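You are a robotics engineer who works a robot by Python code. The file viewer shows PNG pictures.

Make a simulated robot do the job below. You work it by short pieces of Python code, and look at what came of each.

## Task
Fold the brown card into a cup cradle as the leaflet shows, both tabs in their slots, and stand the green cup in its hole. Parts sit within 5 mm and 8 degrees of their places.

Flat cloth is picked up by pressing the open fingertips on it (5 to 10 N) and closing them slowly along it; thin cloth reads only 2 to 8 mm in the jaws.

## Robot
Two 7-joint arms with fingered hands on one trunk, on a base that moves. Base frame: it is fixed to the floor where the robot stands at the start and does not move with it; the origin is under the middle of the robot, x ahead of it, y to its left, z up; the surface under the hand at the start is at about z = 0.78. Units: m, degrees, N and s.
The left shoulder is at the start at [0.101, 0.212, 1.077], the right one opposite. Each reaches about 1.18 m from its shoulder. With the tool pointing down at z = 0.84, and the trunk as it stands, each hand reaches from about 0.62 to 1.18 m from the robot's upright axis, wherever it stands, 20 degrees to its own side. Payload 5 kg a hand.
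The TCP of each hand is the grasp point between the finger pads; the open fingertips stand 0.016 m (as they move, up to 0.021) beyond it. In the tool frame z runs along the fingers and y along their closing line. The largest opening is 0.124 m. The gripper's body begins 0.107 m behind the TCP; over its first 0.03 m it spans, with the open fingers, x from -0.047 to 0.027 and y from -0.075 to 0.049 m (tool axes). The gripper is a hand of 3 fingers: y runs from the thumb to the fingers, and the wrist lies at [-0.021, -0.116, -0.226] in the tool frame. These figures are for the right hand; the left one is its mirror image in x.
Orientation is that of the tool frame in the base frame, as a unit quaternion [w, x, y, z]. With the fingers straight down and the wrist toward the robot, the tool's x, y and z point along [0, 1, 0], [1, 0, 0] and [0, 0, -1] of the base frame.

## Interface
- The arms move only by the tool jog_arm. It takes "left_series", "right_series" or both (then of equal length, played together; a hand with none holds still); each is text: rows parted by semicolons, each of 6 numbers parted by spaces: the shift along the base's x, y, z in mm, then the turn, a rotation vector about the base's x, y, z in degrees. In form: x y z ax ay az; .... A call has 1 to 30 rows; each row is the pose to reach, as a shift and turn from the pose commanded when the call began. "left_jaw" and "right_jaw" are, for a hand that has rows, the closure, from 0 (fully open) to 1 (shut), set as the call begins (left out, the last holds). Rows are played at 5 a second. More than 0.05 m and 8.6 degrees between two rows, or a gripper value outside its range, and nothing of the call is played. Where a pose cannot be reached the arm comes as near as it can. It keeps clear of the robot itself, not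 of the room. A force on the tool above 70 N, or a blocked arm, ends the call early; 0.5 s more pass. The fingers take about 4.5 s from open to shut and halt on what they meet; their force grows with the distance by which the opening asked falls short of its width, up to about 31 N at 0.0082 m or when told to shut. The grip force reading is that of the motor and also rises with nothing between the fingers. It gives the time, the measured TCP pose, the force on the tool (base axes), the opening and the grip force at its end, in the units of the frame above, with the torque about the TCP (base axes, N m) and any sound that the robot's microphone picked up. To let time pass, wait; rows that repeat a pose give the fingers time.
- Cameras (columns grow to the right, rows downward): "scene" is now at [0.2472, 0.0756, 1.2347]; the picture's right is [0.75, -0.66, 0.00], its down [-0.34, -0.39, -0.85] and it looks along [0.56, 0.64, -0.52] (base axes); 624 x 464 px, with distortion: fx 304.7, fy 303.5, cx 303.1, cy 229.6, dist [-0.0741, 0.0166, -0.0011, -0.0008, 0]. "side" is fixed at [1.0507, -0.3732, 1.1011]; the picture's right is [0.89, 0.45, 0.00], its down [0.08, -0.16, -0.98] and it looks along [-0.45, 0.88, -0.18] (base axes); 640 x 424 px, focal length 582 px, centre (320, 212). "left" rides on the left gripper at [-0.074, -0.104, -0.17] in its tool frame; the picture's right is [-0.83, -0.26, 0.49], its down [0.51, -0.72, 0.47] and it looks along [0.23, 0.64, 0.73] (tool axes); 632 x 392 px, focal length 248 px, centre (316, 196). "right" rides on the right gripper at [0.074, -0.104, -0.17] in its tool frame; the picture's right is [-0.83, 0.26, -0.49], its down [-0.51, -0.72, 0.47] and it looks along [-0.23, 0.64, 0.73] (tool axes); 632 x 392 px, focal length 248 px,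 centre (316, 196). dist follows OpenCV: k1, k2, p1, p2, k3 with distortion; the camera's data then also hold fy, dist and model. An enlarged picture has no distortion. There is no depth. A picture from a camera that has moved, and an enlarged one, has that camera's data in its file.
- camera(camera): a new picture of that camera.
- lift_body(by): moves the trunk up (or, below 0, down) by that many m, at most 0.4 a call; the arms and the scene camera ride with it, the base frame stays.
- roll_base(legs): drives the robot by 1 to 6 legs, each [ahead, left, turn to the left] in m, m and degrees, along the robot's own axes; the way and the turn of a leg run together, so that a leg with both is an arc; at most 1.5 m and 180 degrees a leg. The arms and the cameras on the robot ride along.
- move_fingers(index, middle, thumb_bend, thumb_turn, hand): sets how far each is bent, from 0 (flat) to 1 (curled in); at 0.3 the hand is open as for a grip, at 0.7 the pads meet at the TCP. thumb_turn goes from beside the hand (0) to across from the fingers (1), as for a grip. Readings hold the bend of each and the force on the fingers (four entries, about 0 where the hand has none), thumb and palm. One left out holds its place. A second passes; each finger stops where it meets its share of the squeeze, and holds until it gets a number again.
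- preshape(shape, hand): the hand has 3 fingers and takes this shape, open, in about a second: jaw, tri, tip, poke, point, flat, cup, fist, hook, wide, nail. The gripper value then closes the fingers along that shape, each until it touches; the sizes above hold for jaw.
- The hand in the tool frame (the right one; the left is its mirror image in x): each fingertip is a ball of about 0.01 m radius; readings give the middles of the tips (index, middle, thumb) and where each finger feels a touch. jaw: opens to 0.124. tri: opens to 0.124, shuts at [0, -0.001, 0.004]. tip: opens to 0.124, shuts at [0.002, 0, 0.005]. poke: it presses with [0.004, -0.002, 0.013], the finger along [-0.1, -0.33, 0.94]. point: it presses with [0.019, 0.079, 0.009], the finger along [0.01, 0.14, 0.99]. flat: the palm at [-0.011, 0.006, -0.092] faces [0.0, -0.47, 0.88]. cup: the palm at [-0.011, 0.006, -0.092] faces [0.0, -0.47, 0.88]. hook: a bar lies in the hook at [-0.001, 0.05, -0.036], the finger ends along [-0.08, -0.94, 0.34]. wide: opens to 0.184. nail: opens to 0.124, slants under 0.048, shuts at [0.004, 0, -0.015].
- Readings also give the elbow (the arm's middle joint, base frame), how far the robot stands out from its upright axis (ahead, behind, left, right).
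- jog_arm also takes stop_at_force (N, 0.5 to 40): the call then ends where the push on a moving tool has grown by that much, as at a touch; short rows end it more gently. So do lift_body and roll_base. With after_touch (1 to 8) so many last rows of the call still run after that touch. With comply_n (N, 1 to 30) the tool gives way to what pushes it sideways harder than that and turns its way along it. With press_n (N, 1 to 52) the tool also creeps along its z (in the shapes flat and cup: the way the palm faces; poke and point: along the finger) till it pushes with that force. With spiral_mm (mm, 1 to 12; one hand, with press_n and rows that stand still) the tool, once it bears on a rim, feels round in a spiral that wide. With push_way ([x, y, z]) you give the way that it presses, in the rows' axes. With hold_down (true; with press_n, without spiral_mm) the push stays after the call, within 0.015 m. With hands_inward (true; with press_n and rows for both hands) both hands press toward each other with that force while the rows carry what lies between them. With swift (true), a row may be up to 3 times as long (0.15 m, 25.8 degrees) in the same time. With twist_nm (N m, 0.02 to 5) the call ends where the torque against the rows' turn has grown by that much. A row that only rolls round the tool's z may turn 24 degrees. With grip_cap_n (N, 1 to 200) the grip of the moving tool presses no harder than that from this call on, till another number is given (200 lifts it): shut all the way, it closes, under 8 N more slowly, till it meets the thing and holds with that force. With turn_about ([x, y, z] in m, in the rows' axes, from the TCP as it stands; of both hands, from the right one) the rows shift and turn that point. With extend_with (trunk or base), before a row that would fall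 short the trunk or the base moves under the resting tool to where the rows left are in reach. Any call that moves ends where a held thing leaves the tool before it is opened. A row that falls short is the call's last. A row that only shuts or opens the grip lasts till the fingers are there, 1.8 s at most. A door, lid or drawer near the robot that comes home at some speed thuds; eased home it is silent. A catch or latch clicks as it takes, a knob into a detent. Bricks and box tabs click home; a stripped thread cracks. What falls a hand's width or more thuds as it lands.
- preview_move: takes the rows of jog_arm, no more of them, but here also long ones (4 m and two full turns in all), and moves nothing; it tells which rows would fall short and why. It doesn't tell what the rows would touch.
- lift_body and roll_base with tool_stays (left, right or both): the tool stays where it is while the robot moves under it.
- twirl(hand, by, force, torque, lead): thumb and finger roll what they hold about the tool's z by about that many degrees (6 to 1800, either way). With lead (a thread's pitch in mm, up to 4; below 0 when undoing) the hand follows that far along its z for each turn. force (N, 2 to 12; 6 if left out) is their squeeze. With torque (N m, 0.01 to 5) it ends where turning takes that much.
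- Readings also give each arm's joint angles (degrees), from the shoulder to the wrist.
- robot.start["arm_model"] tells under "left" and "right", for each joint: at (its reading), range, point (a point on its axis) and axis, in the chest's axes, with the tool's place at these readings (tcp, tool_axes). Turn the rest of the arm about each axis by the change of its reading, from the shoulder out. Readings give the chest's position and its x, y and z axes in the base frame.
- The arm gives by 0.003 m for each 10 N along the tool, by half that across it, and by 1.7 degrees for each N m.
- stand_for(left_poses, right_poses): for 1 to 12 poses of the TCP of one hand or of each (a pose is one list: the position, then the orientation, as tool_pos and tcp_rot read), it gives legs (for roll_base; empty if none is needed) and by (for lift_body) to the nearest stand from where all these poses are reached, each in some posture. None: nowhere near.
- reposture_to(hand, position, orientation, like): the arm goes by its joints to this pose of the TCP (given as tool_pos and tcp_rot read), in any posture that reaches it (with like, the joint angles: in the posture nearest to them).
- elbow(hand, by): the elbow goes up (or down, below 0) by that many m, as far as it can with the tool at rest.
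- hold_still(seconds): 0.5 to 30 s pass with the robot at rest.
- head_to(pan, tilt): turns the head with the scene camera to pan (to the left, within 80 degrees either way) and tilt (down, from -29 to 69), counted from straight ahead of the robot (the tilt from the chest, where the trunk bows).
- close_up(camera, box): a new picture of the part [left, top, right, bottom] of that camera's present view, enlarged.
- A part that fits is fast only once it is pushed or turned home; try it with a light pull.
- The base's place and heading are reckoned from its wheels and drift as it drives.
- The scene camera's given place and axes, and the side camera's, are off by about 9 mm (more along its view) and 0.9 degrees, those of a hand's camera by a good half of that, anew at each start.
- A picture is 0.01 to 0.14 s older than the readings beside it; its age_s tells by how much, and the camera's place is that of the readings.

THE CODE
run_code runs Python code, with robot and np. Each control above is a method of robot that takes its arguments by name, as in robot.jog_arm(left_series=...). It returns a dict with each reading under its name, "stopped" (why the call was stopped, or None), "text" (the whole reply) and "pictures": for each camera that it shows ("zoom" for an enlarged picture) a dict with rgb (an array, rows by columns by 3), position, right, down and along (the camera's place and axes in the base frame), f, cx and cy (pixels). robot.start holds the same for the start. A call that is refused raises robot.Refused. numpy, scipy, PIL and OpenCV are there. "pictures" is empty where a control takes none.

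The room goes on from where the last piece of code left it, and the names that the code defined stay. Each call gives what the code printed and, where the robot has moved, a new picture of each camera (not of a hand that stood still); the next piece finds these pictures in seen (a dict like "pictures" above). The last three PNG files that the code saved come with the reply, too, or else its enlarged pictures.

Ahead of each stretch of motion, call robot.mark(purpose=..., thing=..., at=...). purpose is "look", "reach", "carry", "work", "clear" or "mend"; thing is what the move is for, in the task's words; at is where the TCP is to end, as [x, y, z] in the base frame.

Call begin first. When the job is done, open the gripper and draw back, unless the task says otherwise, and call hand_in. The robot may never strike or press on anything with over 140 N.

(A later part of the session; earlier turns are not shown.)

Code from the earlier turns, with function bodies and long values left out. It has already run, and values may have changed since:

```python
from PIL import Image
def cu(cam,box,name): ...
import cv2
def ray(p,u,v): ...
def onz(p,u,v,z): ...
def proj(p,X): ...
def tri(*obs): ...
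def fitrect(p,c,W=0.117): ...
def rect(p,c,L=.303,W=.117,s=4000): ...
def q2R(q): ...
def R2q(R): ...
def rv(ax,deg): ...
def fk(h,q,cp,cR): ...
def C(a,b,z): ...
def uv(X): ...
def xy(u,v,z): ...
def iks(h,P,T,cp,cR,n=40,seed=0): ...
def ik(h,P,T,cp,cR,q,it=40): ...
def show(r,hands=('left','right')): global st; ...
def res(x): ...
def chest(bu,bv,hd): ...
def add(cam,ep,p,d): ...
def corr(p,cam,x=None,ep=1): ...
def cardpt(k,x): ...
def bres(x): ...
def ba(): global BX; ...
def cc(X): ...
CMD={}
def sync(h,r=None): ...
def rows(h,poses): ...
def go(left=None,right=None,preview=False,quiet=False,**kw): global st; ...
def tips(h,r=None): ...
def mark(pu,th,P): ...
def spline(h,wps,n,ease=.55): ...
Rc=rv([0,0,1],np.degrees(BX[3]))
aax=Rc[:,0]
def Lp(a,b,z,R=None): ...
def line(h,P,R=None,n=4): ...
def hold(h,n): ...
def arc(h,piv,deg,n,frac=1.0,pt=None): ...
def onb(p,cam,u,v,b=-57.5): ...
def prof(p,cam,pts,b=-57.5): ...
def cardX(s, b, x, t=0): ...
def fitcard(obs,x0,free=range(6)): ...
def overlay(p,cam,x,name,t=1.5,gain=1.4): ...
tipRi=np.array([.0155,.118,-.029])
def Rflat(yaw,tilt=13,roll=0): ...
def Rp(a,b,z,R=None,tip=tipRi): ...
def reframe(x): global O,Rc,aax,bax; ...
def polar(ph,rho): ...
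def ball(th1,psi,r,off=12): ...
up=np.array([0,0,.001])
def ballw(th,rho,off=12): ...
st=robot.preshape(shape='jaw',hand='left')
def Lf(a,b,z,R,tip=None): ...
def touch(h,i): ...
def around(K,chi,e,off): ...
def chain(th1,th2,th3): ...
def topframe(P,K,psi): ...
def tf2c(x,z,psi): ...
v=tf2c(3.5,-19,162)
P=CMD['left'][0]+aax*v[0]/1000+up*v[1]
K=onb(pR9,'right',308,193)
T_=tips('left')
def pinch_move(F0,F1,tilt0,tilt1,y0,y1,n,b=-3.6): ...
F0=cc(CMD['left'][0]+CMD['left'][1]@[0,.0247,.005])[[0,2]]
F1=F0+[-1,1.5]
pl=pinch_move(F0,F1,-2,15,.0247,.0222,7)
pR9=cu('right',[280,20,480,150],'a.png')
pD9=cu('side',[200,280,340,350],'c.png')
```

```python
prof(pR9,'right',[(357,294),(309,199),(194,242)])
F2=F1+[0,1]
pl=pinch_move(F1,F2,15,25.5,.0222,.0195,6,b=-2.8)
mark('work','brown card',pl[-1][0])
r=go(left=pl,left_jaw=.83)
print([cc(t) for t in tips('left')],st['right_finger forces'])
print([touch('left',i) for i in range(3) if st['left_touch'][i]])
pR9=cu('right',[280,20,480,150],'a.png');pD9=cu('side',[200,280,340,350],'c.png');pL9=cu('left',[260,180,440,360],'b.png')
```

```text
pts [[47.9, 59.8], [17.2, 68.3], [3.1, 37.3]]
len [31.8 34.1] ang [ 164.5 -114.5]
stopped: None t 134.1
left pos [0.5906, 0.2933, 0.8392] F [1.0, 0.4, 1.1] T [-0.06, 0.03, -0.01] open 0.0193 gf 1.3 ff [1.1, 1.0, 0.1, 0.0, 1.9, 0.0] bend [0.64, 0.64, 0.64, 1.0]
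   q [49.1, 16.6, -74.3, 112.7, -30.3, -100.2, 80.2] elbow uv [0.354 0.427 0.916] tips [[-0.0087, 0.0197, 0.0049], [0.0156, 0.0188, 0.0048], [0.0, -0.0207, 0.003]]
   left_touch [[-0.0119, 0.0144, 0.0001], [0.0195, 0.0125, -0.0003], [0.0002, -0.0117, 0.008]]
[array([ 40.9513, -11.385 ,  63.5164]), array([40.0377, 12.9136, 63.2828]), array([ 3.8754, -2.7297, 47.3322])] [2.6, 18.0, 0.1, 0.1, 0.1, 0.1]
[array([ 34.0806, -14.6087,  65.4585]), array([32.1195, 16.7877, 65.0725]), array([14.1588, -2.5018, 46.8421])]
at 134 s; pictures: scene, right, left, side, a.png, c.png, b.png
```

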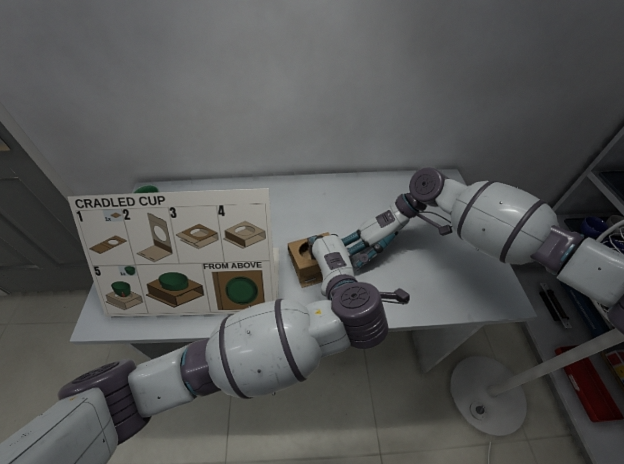

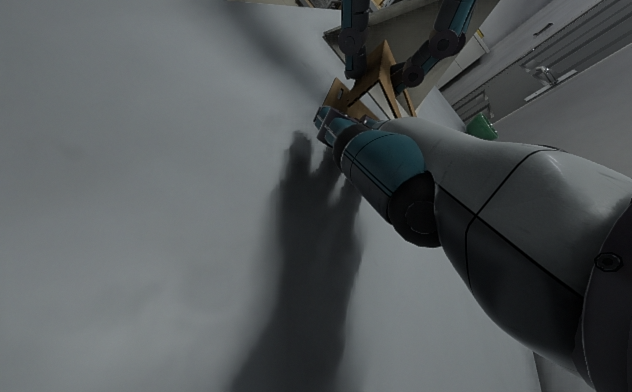

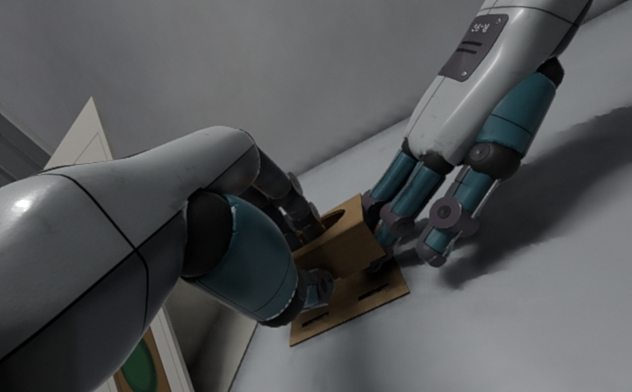

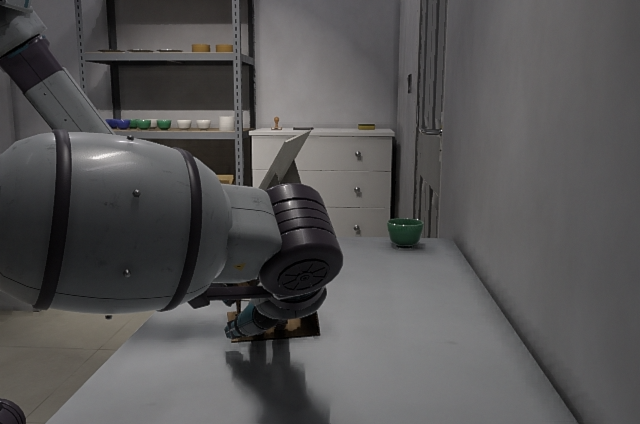

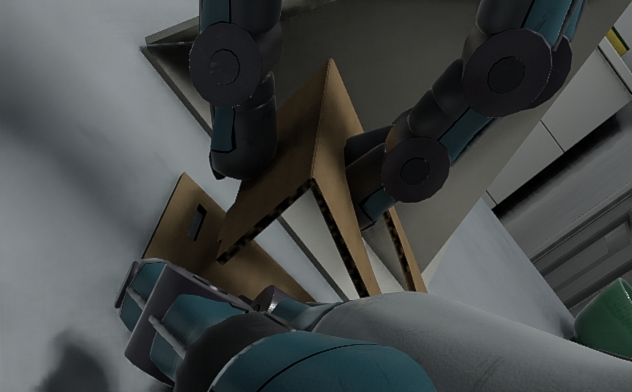

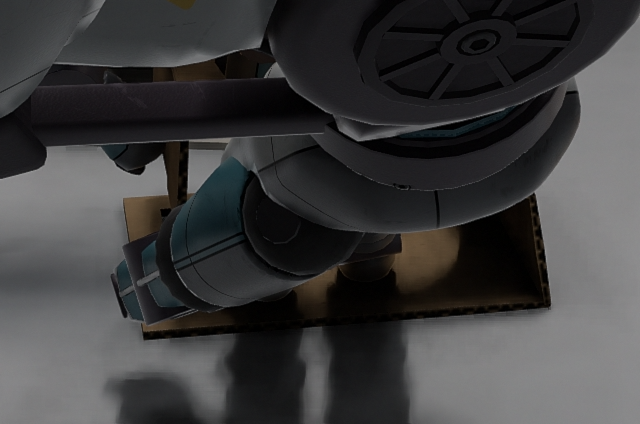

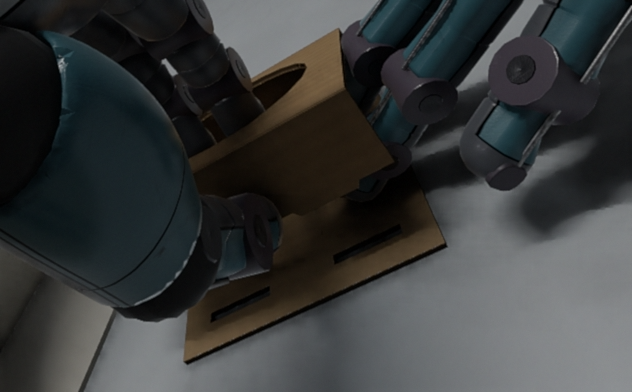

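```python
prof(pR9,'right',[(364,293),(313,183),(220,261)]);prof(pD9,'side',[(143,336),(548,304),(533,200)]);prof(pD9,'side',[(184,145),(182,200)])
PR0,RR0=CMD['right'];tipR0=PR0+RR0@tipRi;yawR=np.degrees(np.arctan2((Rc.T@RR0[:,1])[1],(Rc.T@RR0[:,1])[0]));p0=cc(tipR0);print(p0,yawR)
tL=np.array([0,-.0207,.003]);tL2=np.array([0,-.0232,.003]);t0=cc(CMD['left'][0]+CMD['left'][1]@tL);print(t0,cc(tips('left')[2]))
n=14;pr=[];pl=[]
for k in range(1,n+1):
    t=min(1,k/9);pr.append(Rp(p0[0],p0[1]-2.7*t,p0[2],Rflat(yawR,17*t,-7.5+3.5*t)))
    s=np.clip((k-2)/(n-2),0,1);s=.5*s+.5*(.5-.5*np.cos(np.pi*s))
    pl.append(Lf(t0[0]-2.3*s,-2.8,t0[2]-25*s,Rflat(0,25.5+8*s,0),tL+(tL2-tL)*min(1,k/2)))
mark('work','brown card',pl[-1][0])
r=go(left=pl,right=pr,left_jaw=.79)
print([cc(t) for t in tips('left')],[cc(t) for t in tips('right')])
print([touch('left',i) for i in range(3) if st['left_touch'][i]])
pR9=cu('right',[270,40,440,160],'a.png');pS9=cu('scene',[275,225,355,300],'c.png');pL9=cu('left',[260,180,440,360],'b.png')
```

```text
pts [[49.3, 60.8], [14.9, 71.4], [12.6, 37.9]]
len [35.9 33.5] ang [163. -94.]
pts [[-0.7, 2.8], [123.0, 2.2], [118.3, 36.3]]
len [123.7  34.4] ang [-0.3 97.9]
pts [[12.9, 61.5], [11.9, 44.5]]
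len [17.] ang [-93.3]
[ 41.1088 -37.7256  -1.5   ] 89.0592174773577
[ 2.6315 -2.8    44.5594] [ 3.8754 -2.7297 47.3322]
stopped: None t 137.7
left pos [0.5877, 0.2909, 0.817] F [0.5, -1.3, -0.6] T [-0.02, 0.05, 0.0] open 0.0262 gf 0.1 ff [0.4, 1.1, 0.0, 0.0, 1.8, 0.1] bend [0.62, 0.62, 0.62, 1.0]
   q [48.2, 17.0, -79.1, 109.0, -39.6, -98.1, 85.2] elbow uv [0.346 0.429 0.914] tips [[-0.0091, 0.0225, 0.0053], [0.0164, 0.0216, 0.0038], [0.0013, -0.0231, 0.0036]]
   left_touch [None, [0.0197, 0.0149, 0.0017], [0.0003, -0.0165, 0.009]]
right pos [0.7094, 0.2075, 0.7228] F [-2.8, 4.8, 12.7] T [0.92, 0.78, -0.11] open 0.119 gf 0.1 ff [3.6, 9.7, 0.1, 0.1, 0.0, 0.0] bend [0.0, 0.0, 0.7, 0.0]
   q [58.3, 41.3, -55.9, 68.2, 116.9, -72.8, -103.4] elbow uv [ 0.39  -0.391  1.038] tips [[0.0165, 0.1192, -0.0313], [-0.0152, 0.1311, -0.0234], [0.0509, 0.0685, -0.0589]]
   right_touch [[0.0168, 0.1169, -0.0237], [-0.0149, 0.1276, -0.0169], None]
[array([ 38.9115, -11.8905,  45.2883]), array([37.3397, 13.6112, 45.9965]), array([ 0.2656, -1.49  , 21.0245])] [array([ 40.5554, -41.3852,  10.2954]), array([ 72.7019, -28.1804,   9.2247]), array([  4.4146, -97.6512,  16.8976])]
[array([30.6215, 16.9135, 43.9592]), array([ 8.7595, -2.4962, 20.2753])]
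at 138 s; pictures: scene, right, left, side, a.png, c.png, b.png
```

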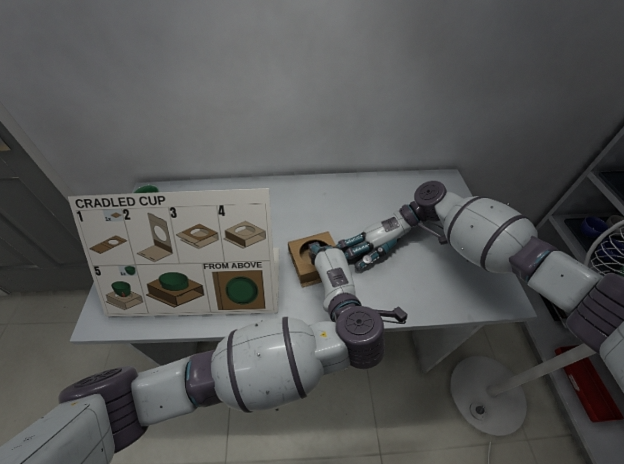

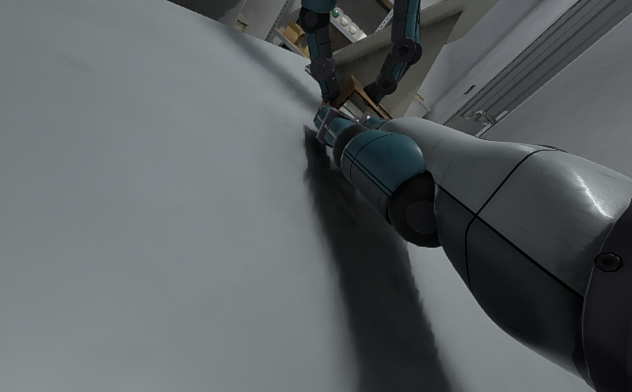

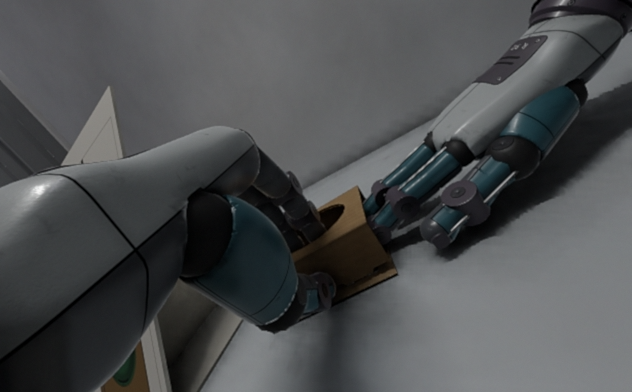

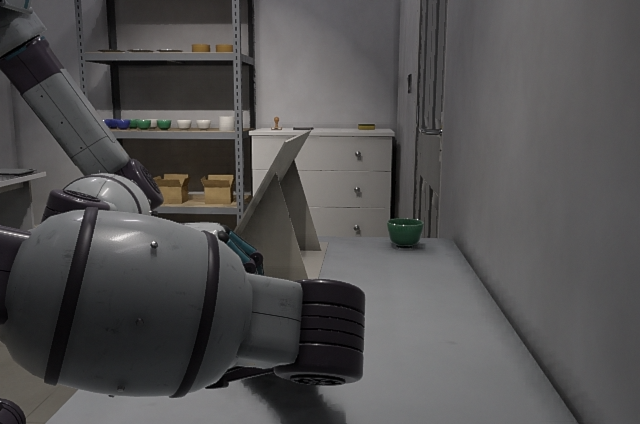

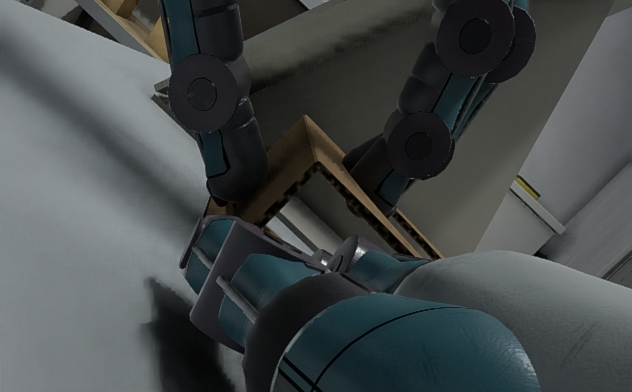

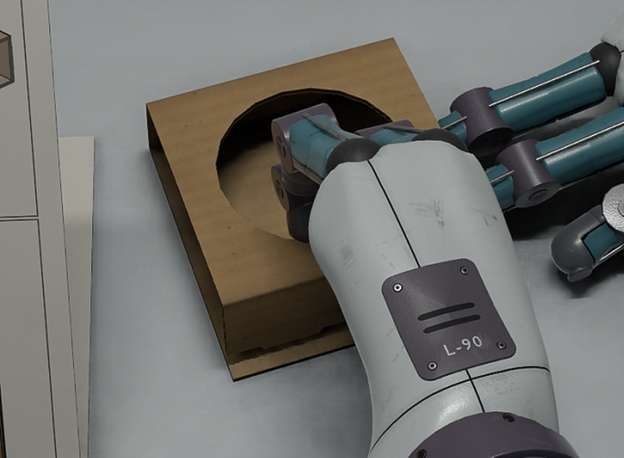

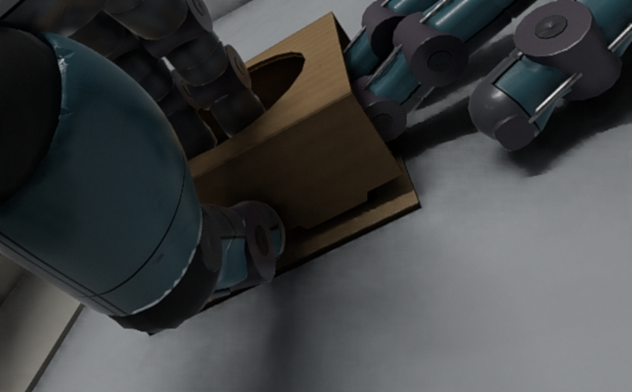

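```python
def cub(cam,box,name,g=2.0):
    p=cu(cam,box,name);im=(255*np.clip(p['rgb']/255*g,0,1)**.8).astype(np.uint8)
    Image.fromarray(cv2.resize(im,None,fx=2,fy=2,interpolation=cv2.INTER_CUBIC)).save(name);return p
pLa=cub('left',[320,215,420,300],'a.png');pSa=cub('scene',[280,255,330,292],'b.png');pRa=cub('right',[305,65,400,125],'c.png')
```

```text
at 138 s; pictures: a.png, b.png, c.png
```

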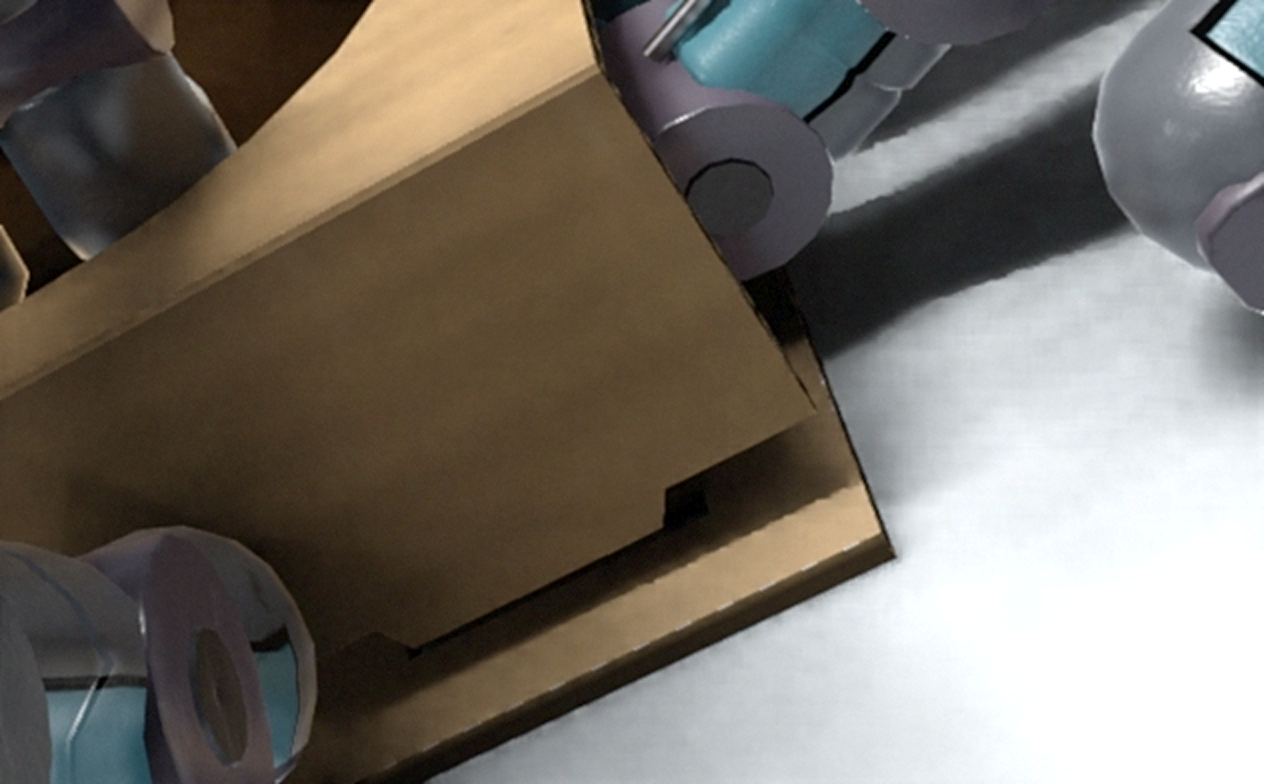

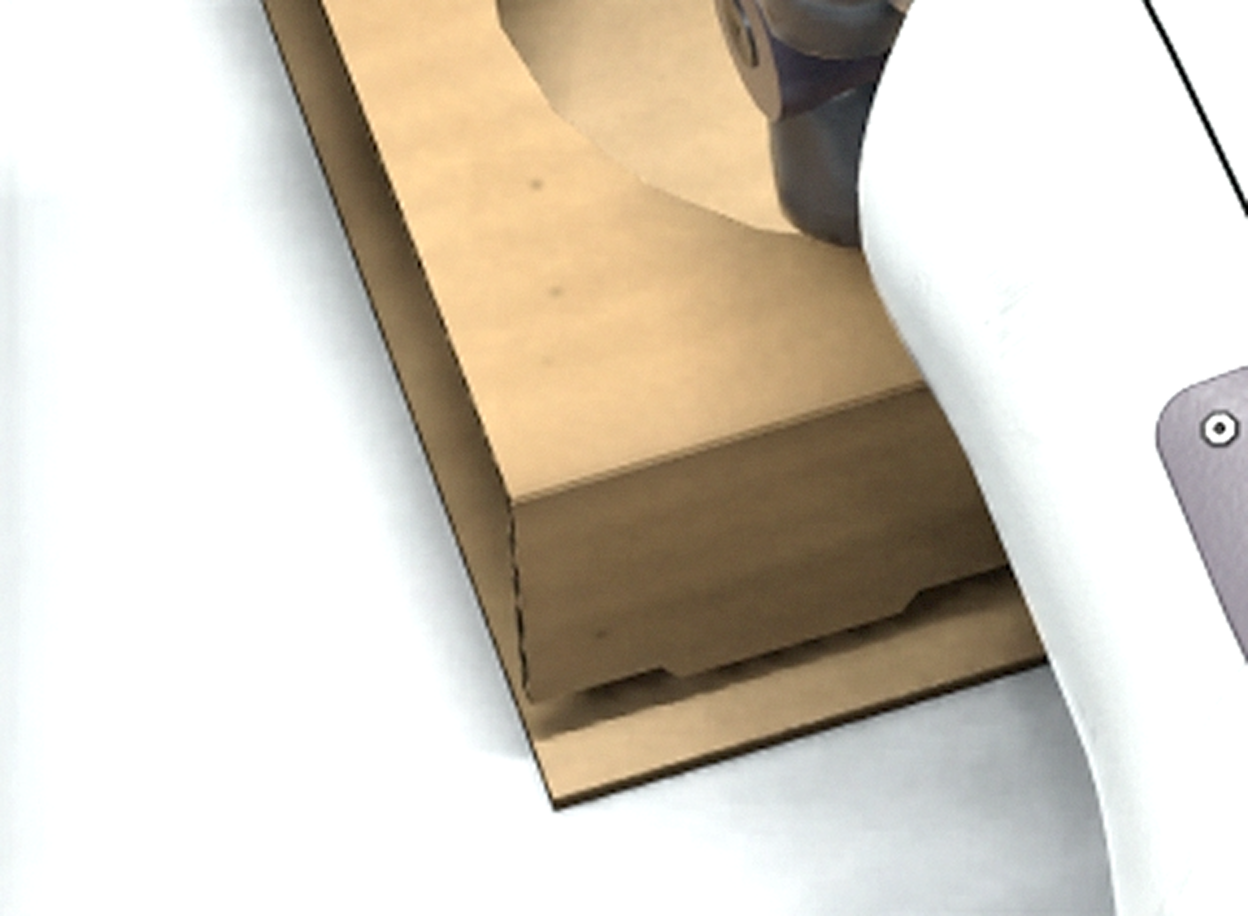

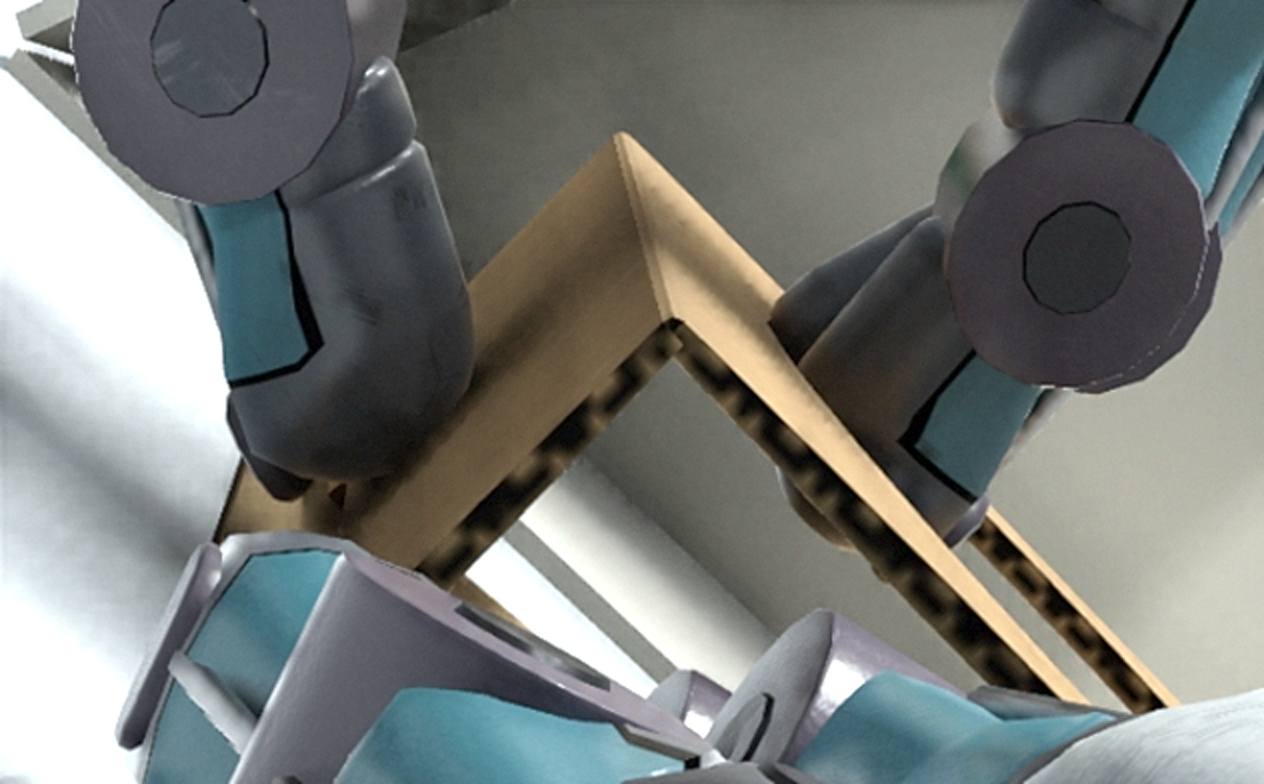

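```python
def rel_az(views):
    # views: (pic,cam,base corner px,point px) in 2x pictures; base corner top is (0,2.7)
    A=np.zeros((2,2));B=np.zeros(2)
    for p,cam,c,q in views:
        pc=corr(p,cam);c3=cc(onz(pc,c[0]/2,c[1]/2,.7827));o,d=ray(pc,q[0]/2,q[1]/2);o=cc(o)-[c3[0],0,0];d=Rc.T@d
        print(cam,'corner',c3.round(1),'own plane',(o+d*(c3[1]-o[1])/d[1])[[0,2]].round(1))
        o=o[[0,2]];d=d[[0,2]]/np.linalg.norm(d[[0,2]]);M=np.eye(2)-np.outer(d,d);A+=M;B+=M@o
    return np.linalg.solve(A,B)
print('shoulder outer',rel_az([(pLa,'left',(884,532),(815,412)),(pSa,'scene',(553,799),(531,703))]))
print('K outer',rel_az([(pLa,'left',(884,532),(598,70)),(pSa,'scene',(553,799),(516,500))]))
print('tab tip outer',rel_az([(pLa,'left',(884,532),(664,527)),(pSa,'scene',(553,799),(680,677))]))
print('slot near edge',cc(onz(corr(pLa,'left'),709/2,511/2,.7827)),cc(onz(corr(pLa,'left'),410/2,660/2,.7827)))
prof(pRa,'right',[(1030/2,680/2),(675/2,338/2),(435/2,578/2)],-60)
```

```text
left corner [ -1.3 -59.    2.7] own plane [ 5.2 11.5]
scene corner [ 1.8 59.4  2.7] own plane [ 6.5 11.4]
shoulder outer [ 7.1559 10.1796]
left corner [ -1.3 -59.    2.7] own plane [ 8.9 44.8]
scene corner [ 1.8 59.4  2.7] own plane [ 9.5 46.4]
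K outer [10.9583 43.8756]
left corner [ -1.3 -59.    2.7] own plane [-66.7  59.2]
scene corner [ 1.8 59.4  2.7] own plane [-38.2  91.8]
tab tip outer [6.3933 7.455 ]
slot near edge [ 10.9557 -45.978    2.7   ] [ 11.0192 -16.3646   2.7   ]
pts [[47.6, 43.2], [12.2, 44.4], [9.8, 21.9]]
len [35.5 22.6] ang [178.1 -96.2]
at 138 s; pictures: none, as the robot has not moved
```

```python
P=CMD['left'][0]+aax*.003-up*2.5
mark('work','brown card',P)
r=go(left=line('left',P,n=5),left_jaw=.815)
print([cc(t) for t in tips('left')],[cc(t) for t in tips('right')])
print([touch('left',i) for i in range(3) if st['left_touch'][i]])
pLa=cub('left',[320,210,420,295],'a.png');pSa=cub('scene',[280,255,330,292],'b.png',1.7);pRa=cub('right',[305,65,400,125],'c.png')
```

```text
stopped: None t 139.5
left pos [0.5917, 0.294, 0.8138] F [-0.6, -1.6, 0.2] T [-0.04, 0.03, -0.03] open 0.0228 gf 0.7 ff [0.5, 0.2, 0.1, 0.1, 1.5, 0.0] bend [0.64, 0.63, 0.62, 1.0]
   q [48.2, 17.0, -78.9, 108.6, -39.4, -97.7, 85.4] elbow uv [0.344 0.431 0.914] tips [[-0.0079, 0.0188, 0.0048], [0.0153, 0.0219, 0.0049], [0.0003, -0.0214, 0.0029]]
   left_touch [[-0.0116, 0.0139, -0.001], None, [0.0007, -0.0127, 0.008]]
[array([ 40.6296, -10.8022,  40.3848]), array([43.3125, 12.393 , 42.0112]), array([ 6.3085, -2.5396, 19.3924])] [array([ 40.7641, -41.6167,  10.8551]), array([ 72.7393, -28.3971,   9.6366]), array([  4.5125, -97.8007,  17.548 ])]
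[array([ 33.3097, -14.4804,  42.4415]), array([16.3726, -2.1651, 20.0515])]
at 139 s; pictures: scene, left, side, a.png, b.png, c.png
```

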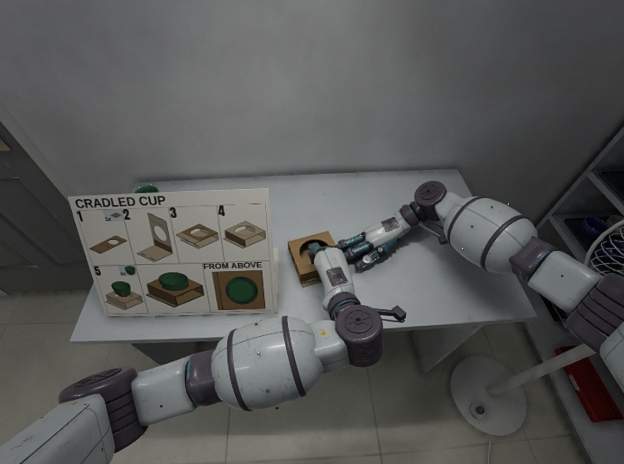

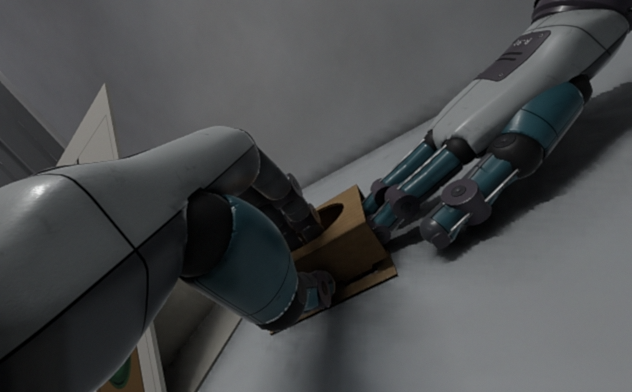

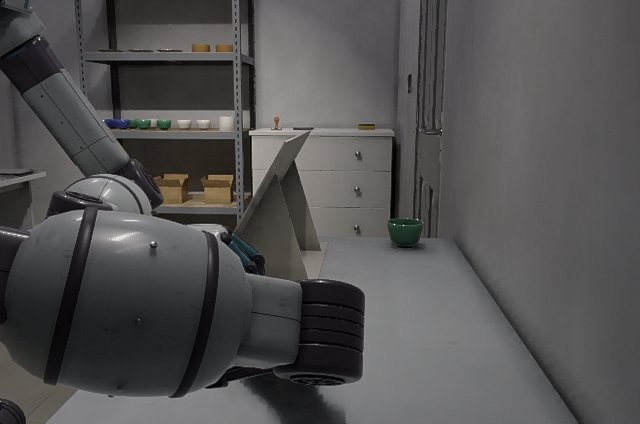

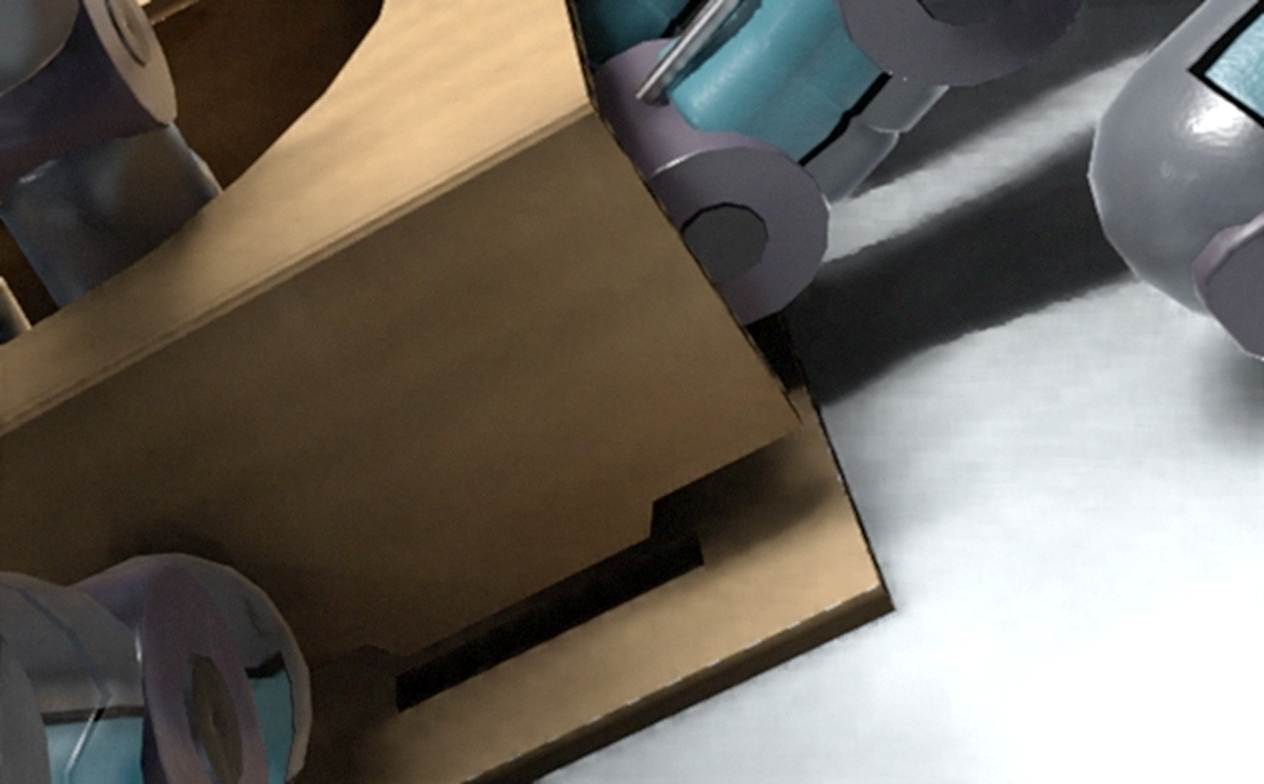

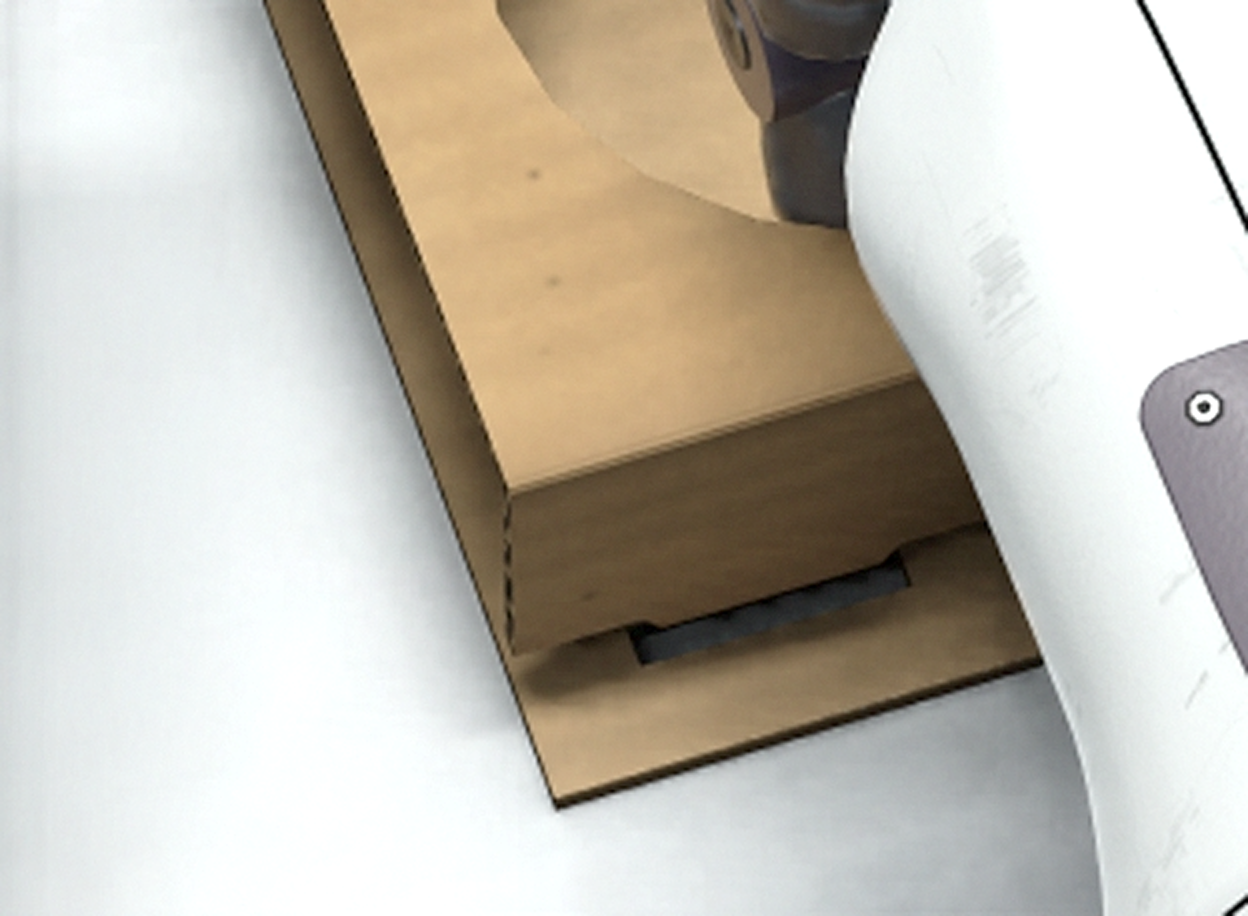

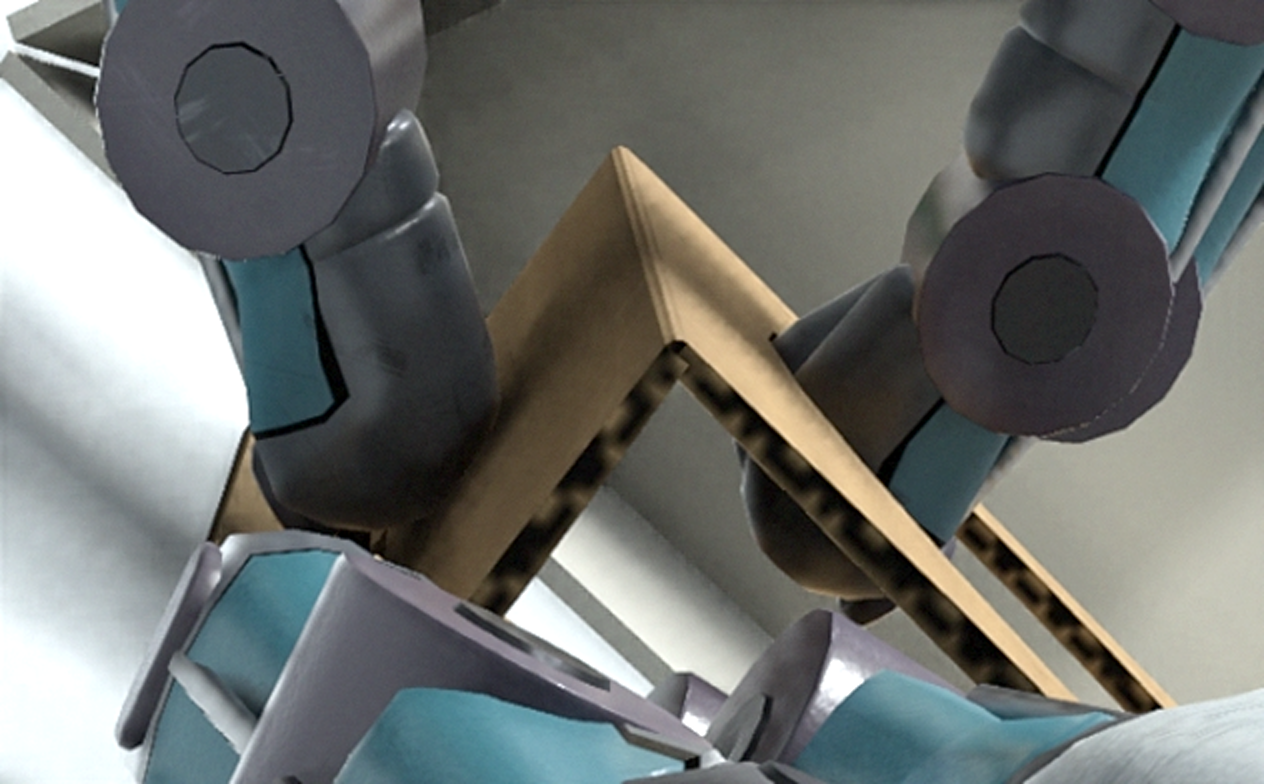

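```python
print('shoulder outer',rel_az([(pLa,'left',(881,582),(801,427)),(pSa,'scene',(555,798),(513,655))]))
print('K outer',rel_az([(pLa,'left',(881,582),(591,106)),(pSa,'scene',(555,798),(511,490))]))
print('tab tip outer',rel_az([(pLa,'left',(881,582),(650,539)),(pSa,'scene',(555,798),(661,630))]))
print('slot near',rel_az([(pLa,'left',(881,582),(704,563)),(pSa,'scene',(555,798),(642,667))]))
prof(pRa,'right',[(1030/2,685/2),(678/2,358/2),(480/2,608/2)],-60)
print(st['right_finger forces'])
```

```text
left corner [ -3.7 -59.8   2.7] own plane [11.6 10.1]
scene corner [ 1.8 59.1  2.7] own plane [12.9 10.3]
shoulder outer [13.7731  8.6324]
left corner [ -3.7 -59.8   2.7] own plane [11.6 43.6]
scene corner [ 1.8 59.1  2.7] own plane [11.7 44.6]
K outer [12.578 43.118]
left corner [ -3.7 -59.8   2.7] own plane [-61.1  57.5]
scene corner [ 1.8 59.1  2.7] own plane [-32.6  90.5]
tab tip outer [12.6916  6.399 ]
left corner [ -3.7 -59.8   2.7] own plane [-53.8  49.8]
scene corner [ 1.8 59.1  2.7] own plane [-27.3  75. ]
slot near [10.9343  3.3094]
pts [[48.1, 43.3], [13.4, 44.0], [13.7, 22.8]]
len [34.7 21.2] ang [178.8 -89.1]
[4.1, 9.6, 0.1, 0.0, 0.0, 0.1]
at 139 s; pictures: none, as the robot has not moved
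```

```python
P=CMD['left'][0]-aax*.0008-up*6.5
mark('work','brown card',P)
r=go(left=line('left',P,n=7));print(r['text'][-300:])
print([cc(t) for t in tips('left')],st['right_finger forces'])
print([touch('left',i) for i in range(3) if st['left_touch'][i]])
pLa=cub('left',[320,205,420,290],'a.png');pSa=cub('scene',[280,255,330,292],'b.png',1.7);pRa=cub('right',[305,65,400,125],'c.png')
```

```text
stopped: None t 141.1
left pos [0.5907, 0.2923, 0.8101] F [-0.9, 0.0, 3.8] T [-0.03, 0.04, 0.02] open 0.0214 gf 0.3 ff [1.2, 1.0, 0.1, 0.0, 4.7, 0.0] bend [0.63, 0.62, 0.63, 1.0]
   q [48.4, 17.0, -79.6, 108.1, -39.3, -97.7, 86.2] elbow uv [0.346 0.431 0.914] tips [[-0.0096, 0.0194, 0.0051], [0.0153, 0.0219, 0.0049], [0.0003, -0.0214, 0.0029]]
   left_touch [[-0.0136, 0.0152, -0.0001], [0.0205, 0.0144, 0.0014], [-0.0028, -0.0213, 0.0144]]
heard click, click
l left (down, up): [-0.505, 0.059]
robot x, y, heading: [0.0236, 0.1235, 24.6]
stands out: [0.755, 0.26, 0.39, 0.596]
chest position: [0.0494, 0.137, 1.3245]
chest axes: [[0.8607, 0.3952, -0.3209], [-0.4174, 0.9087, -0.0005], [0.2915, 0.1344, 0.9471]]
head pan, tilt: [-5.1, 50.1]
heard: click, click
[array([ 39.4843, -13.1546,  36.7454]), array([41.4316, 11.7468, 38.3026]), array([ 4.4488, -3.2784, 15.7105])] [5.1, 11.4, 0.1, 0.0, 0.1, 0.0]
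[array([ 33.0941, -17.1569,  38.7019]), array([33.2558, 16.9426, 36.999 ]), array([10.9748, -6.3788,  6.241 ])]
at 141 s; pictures: scene, left, side, a.png, b.png, c.png
```

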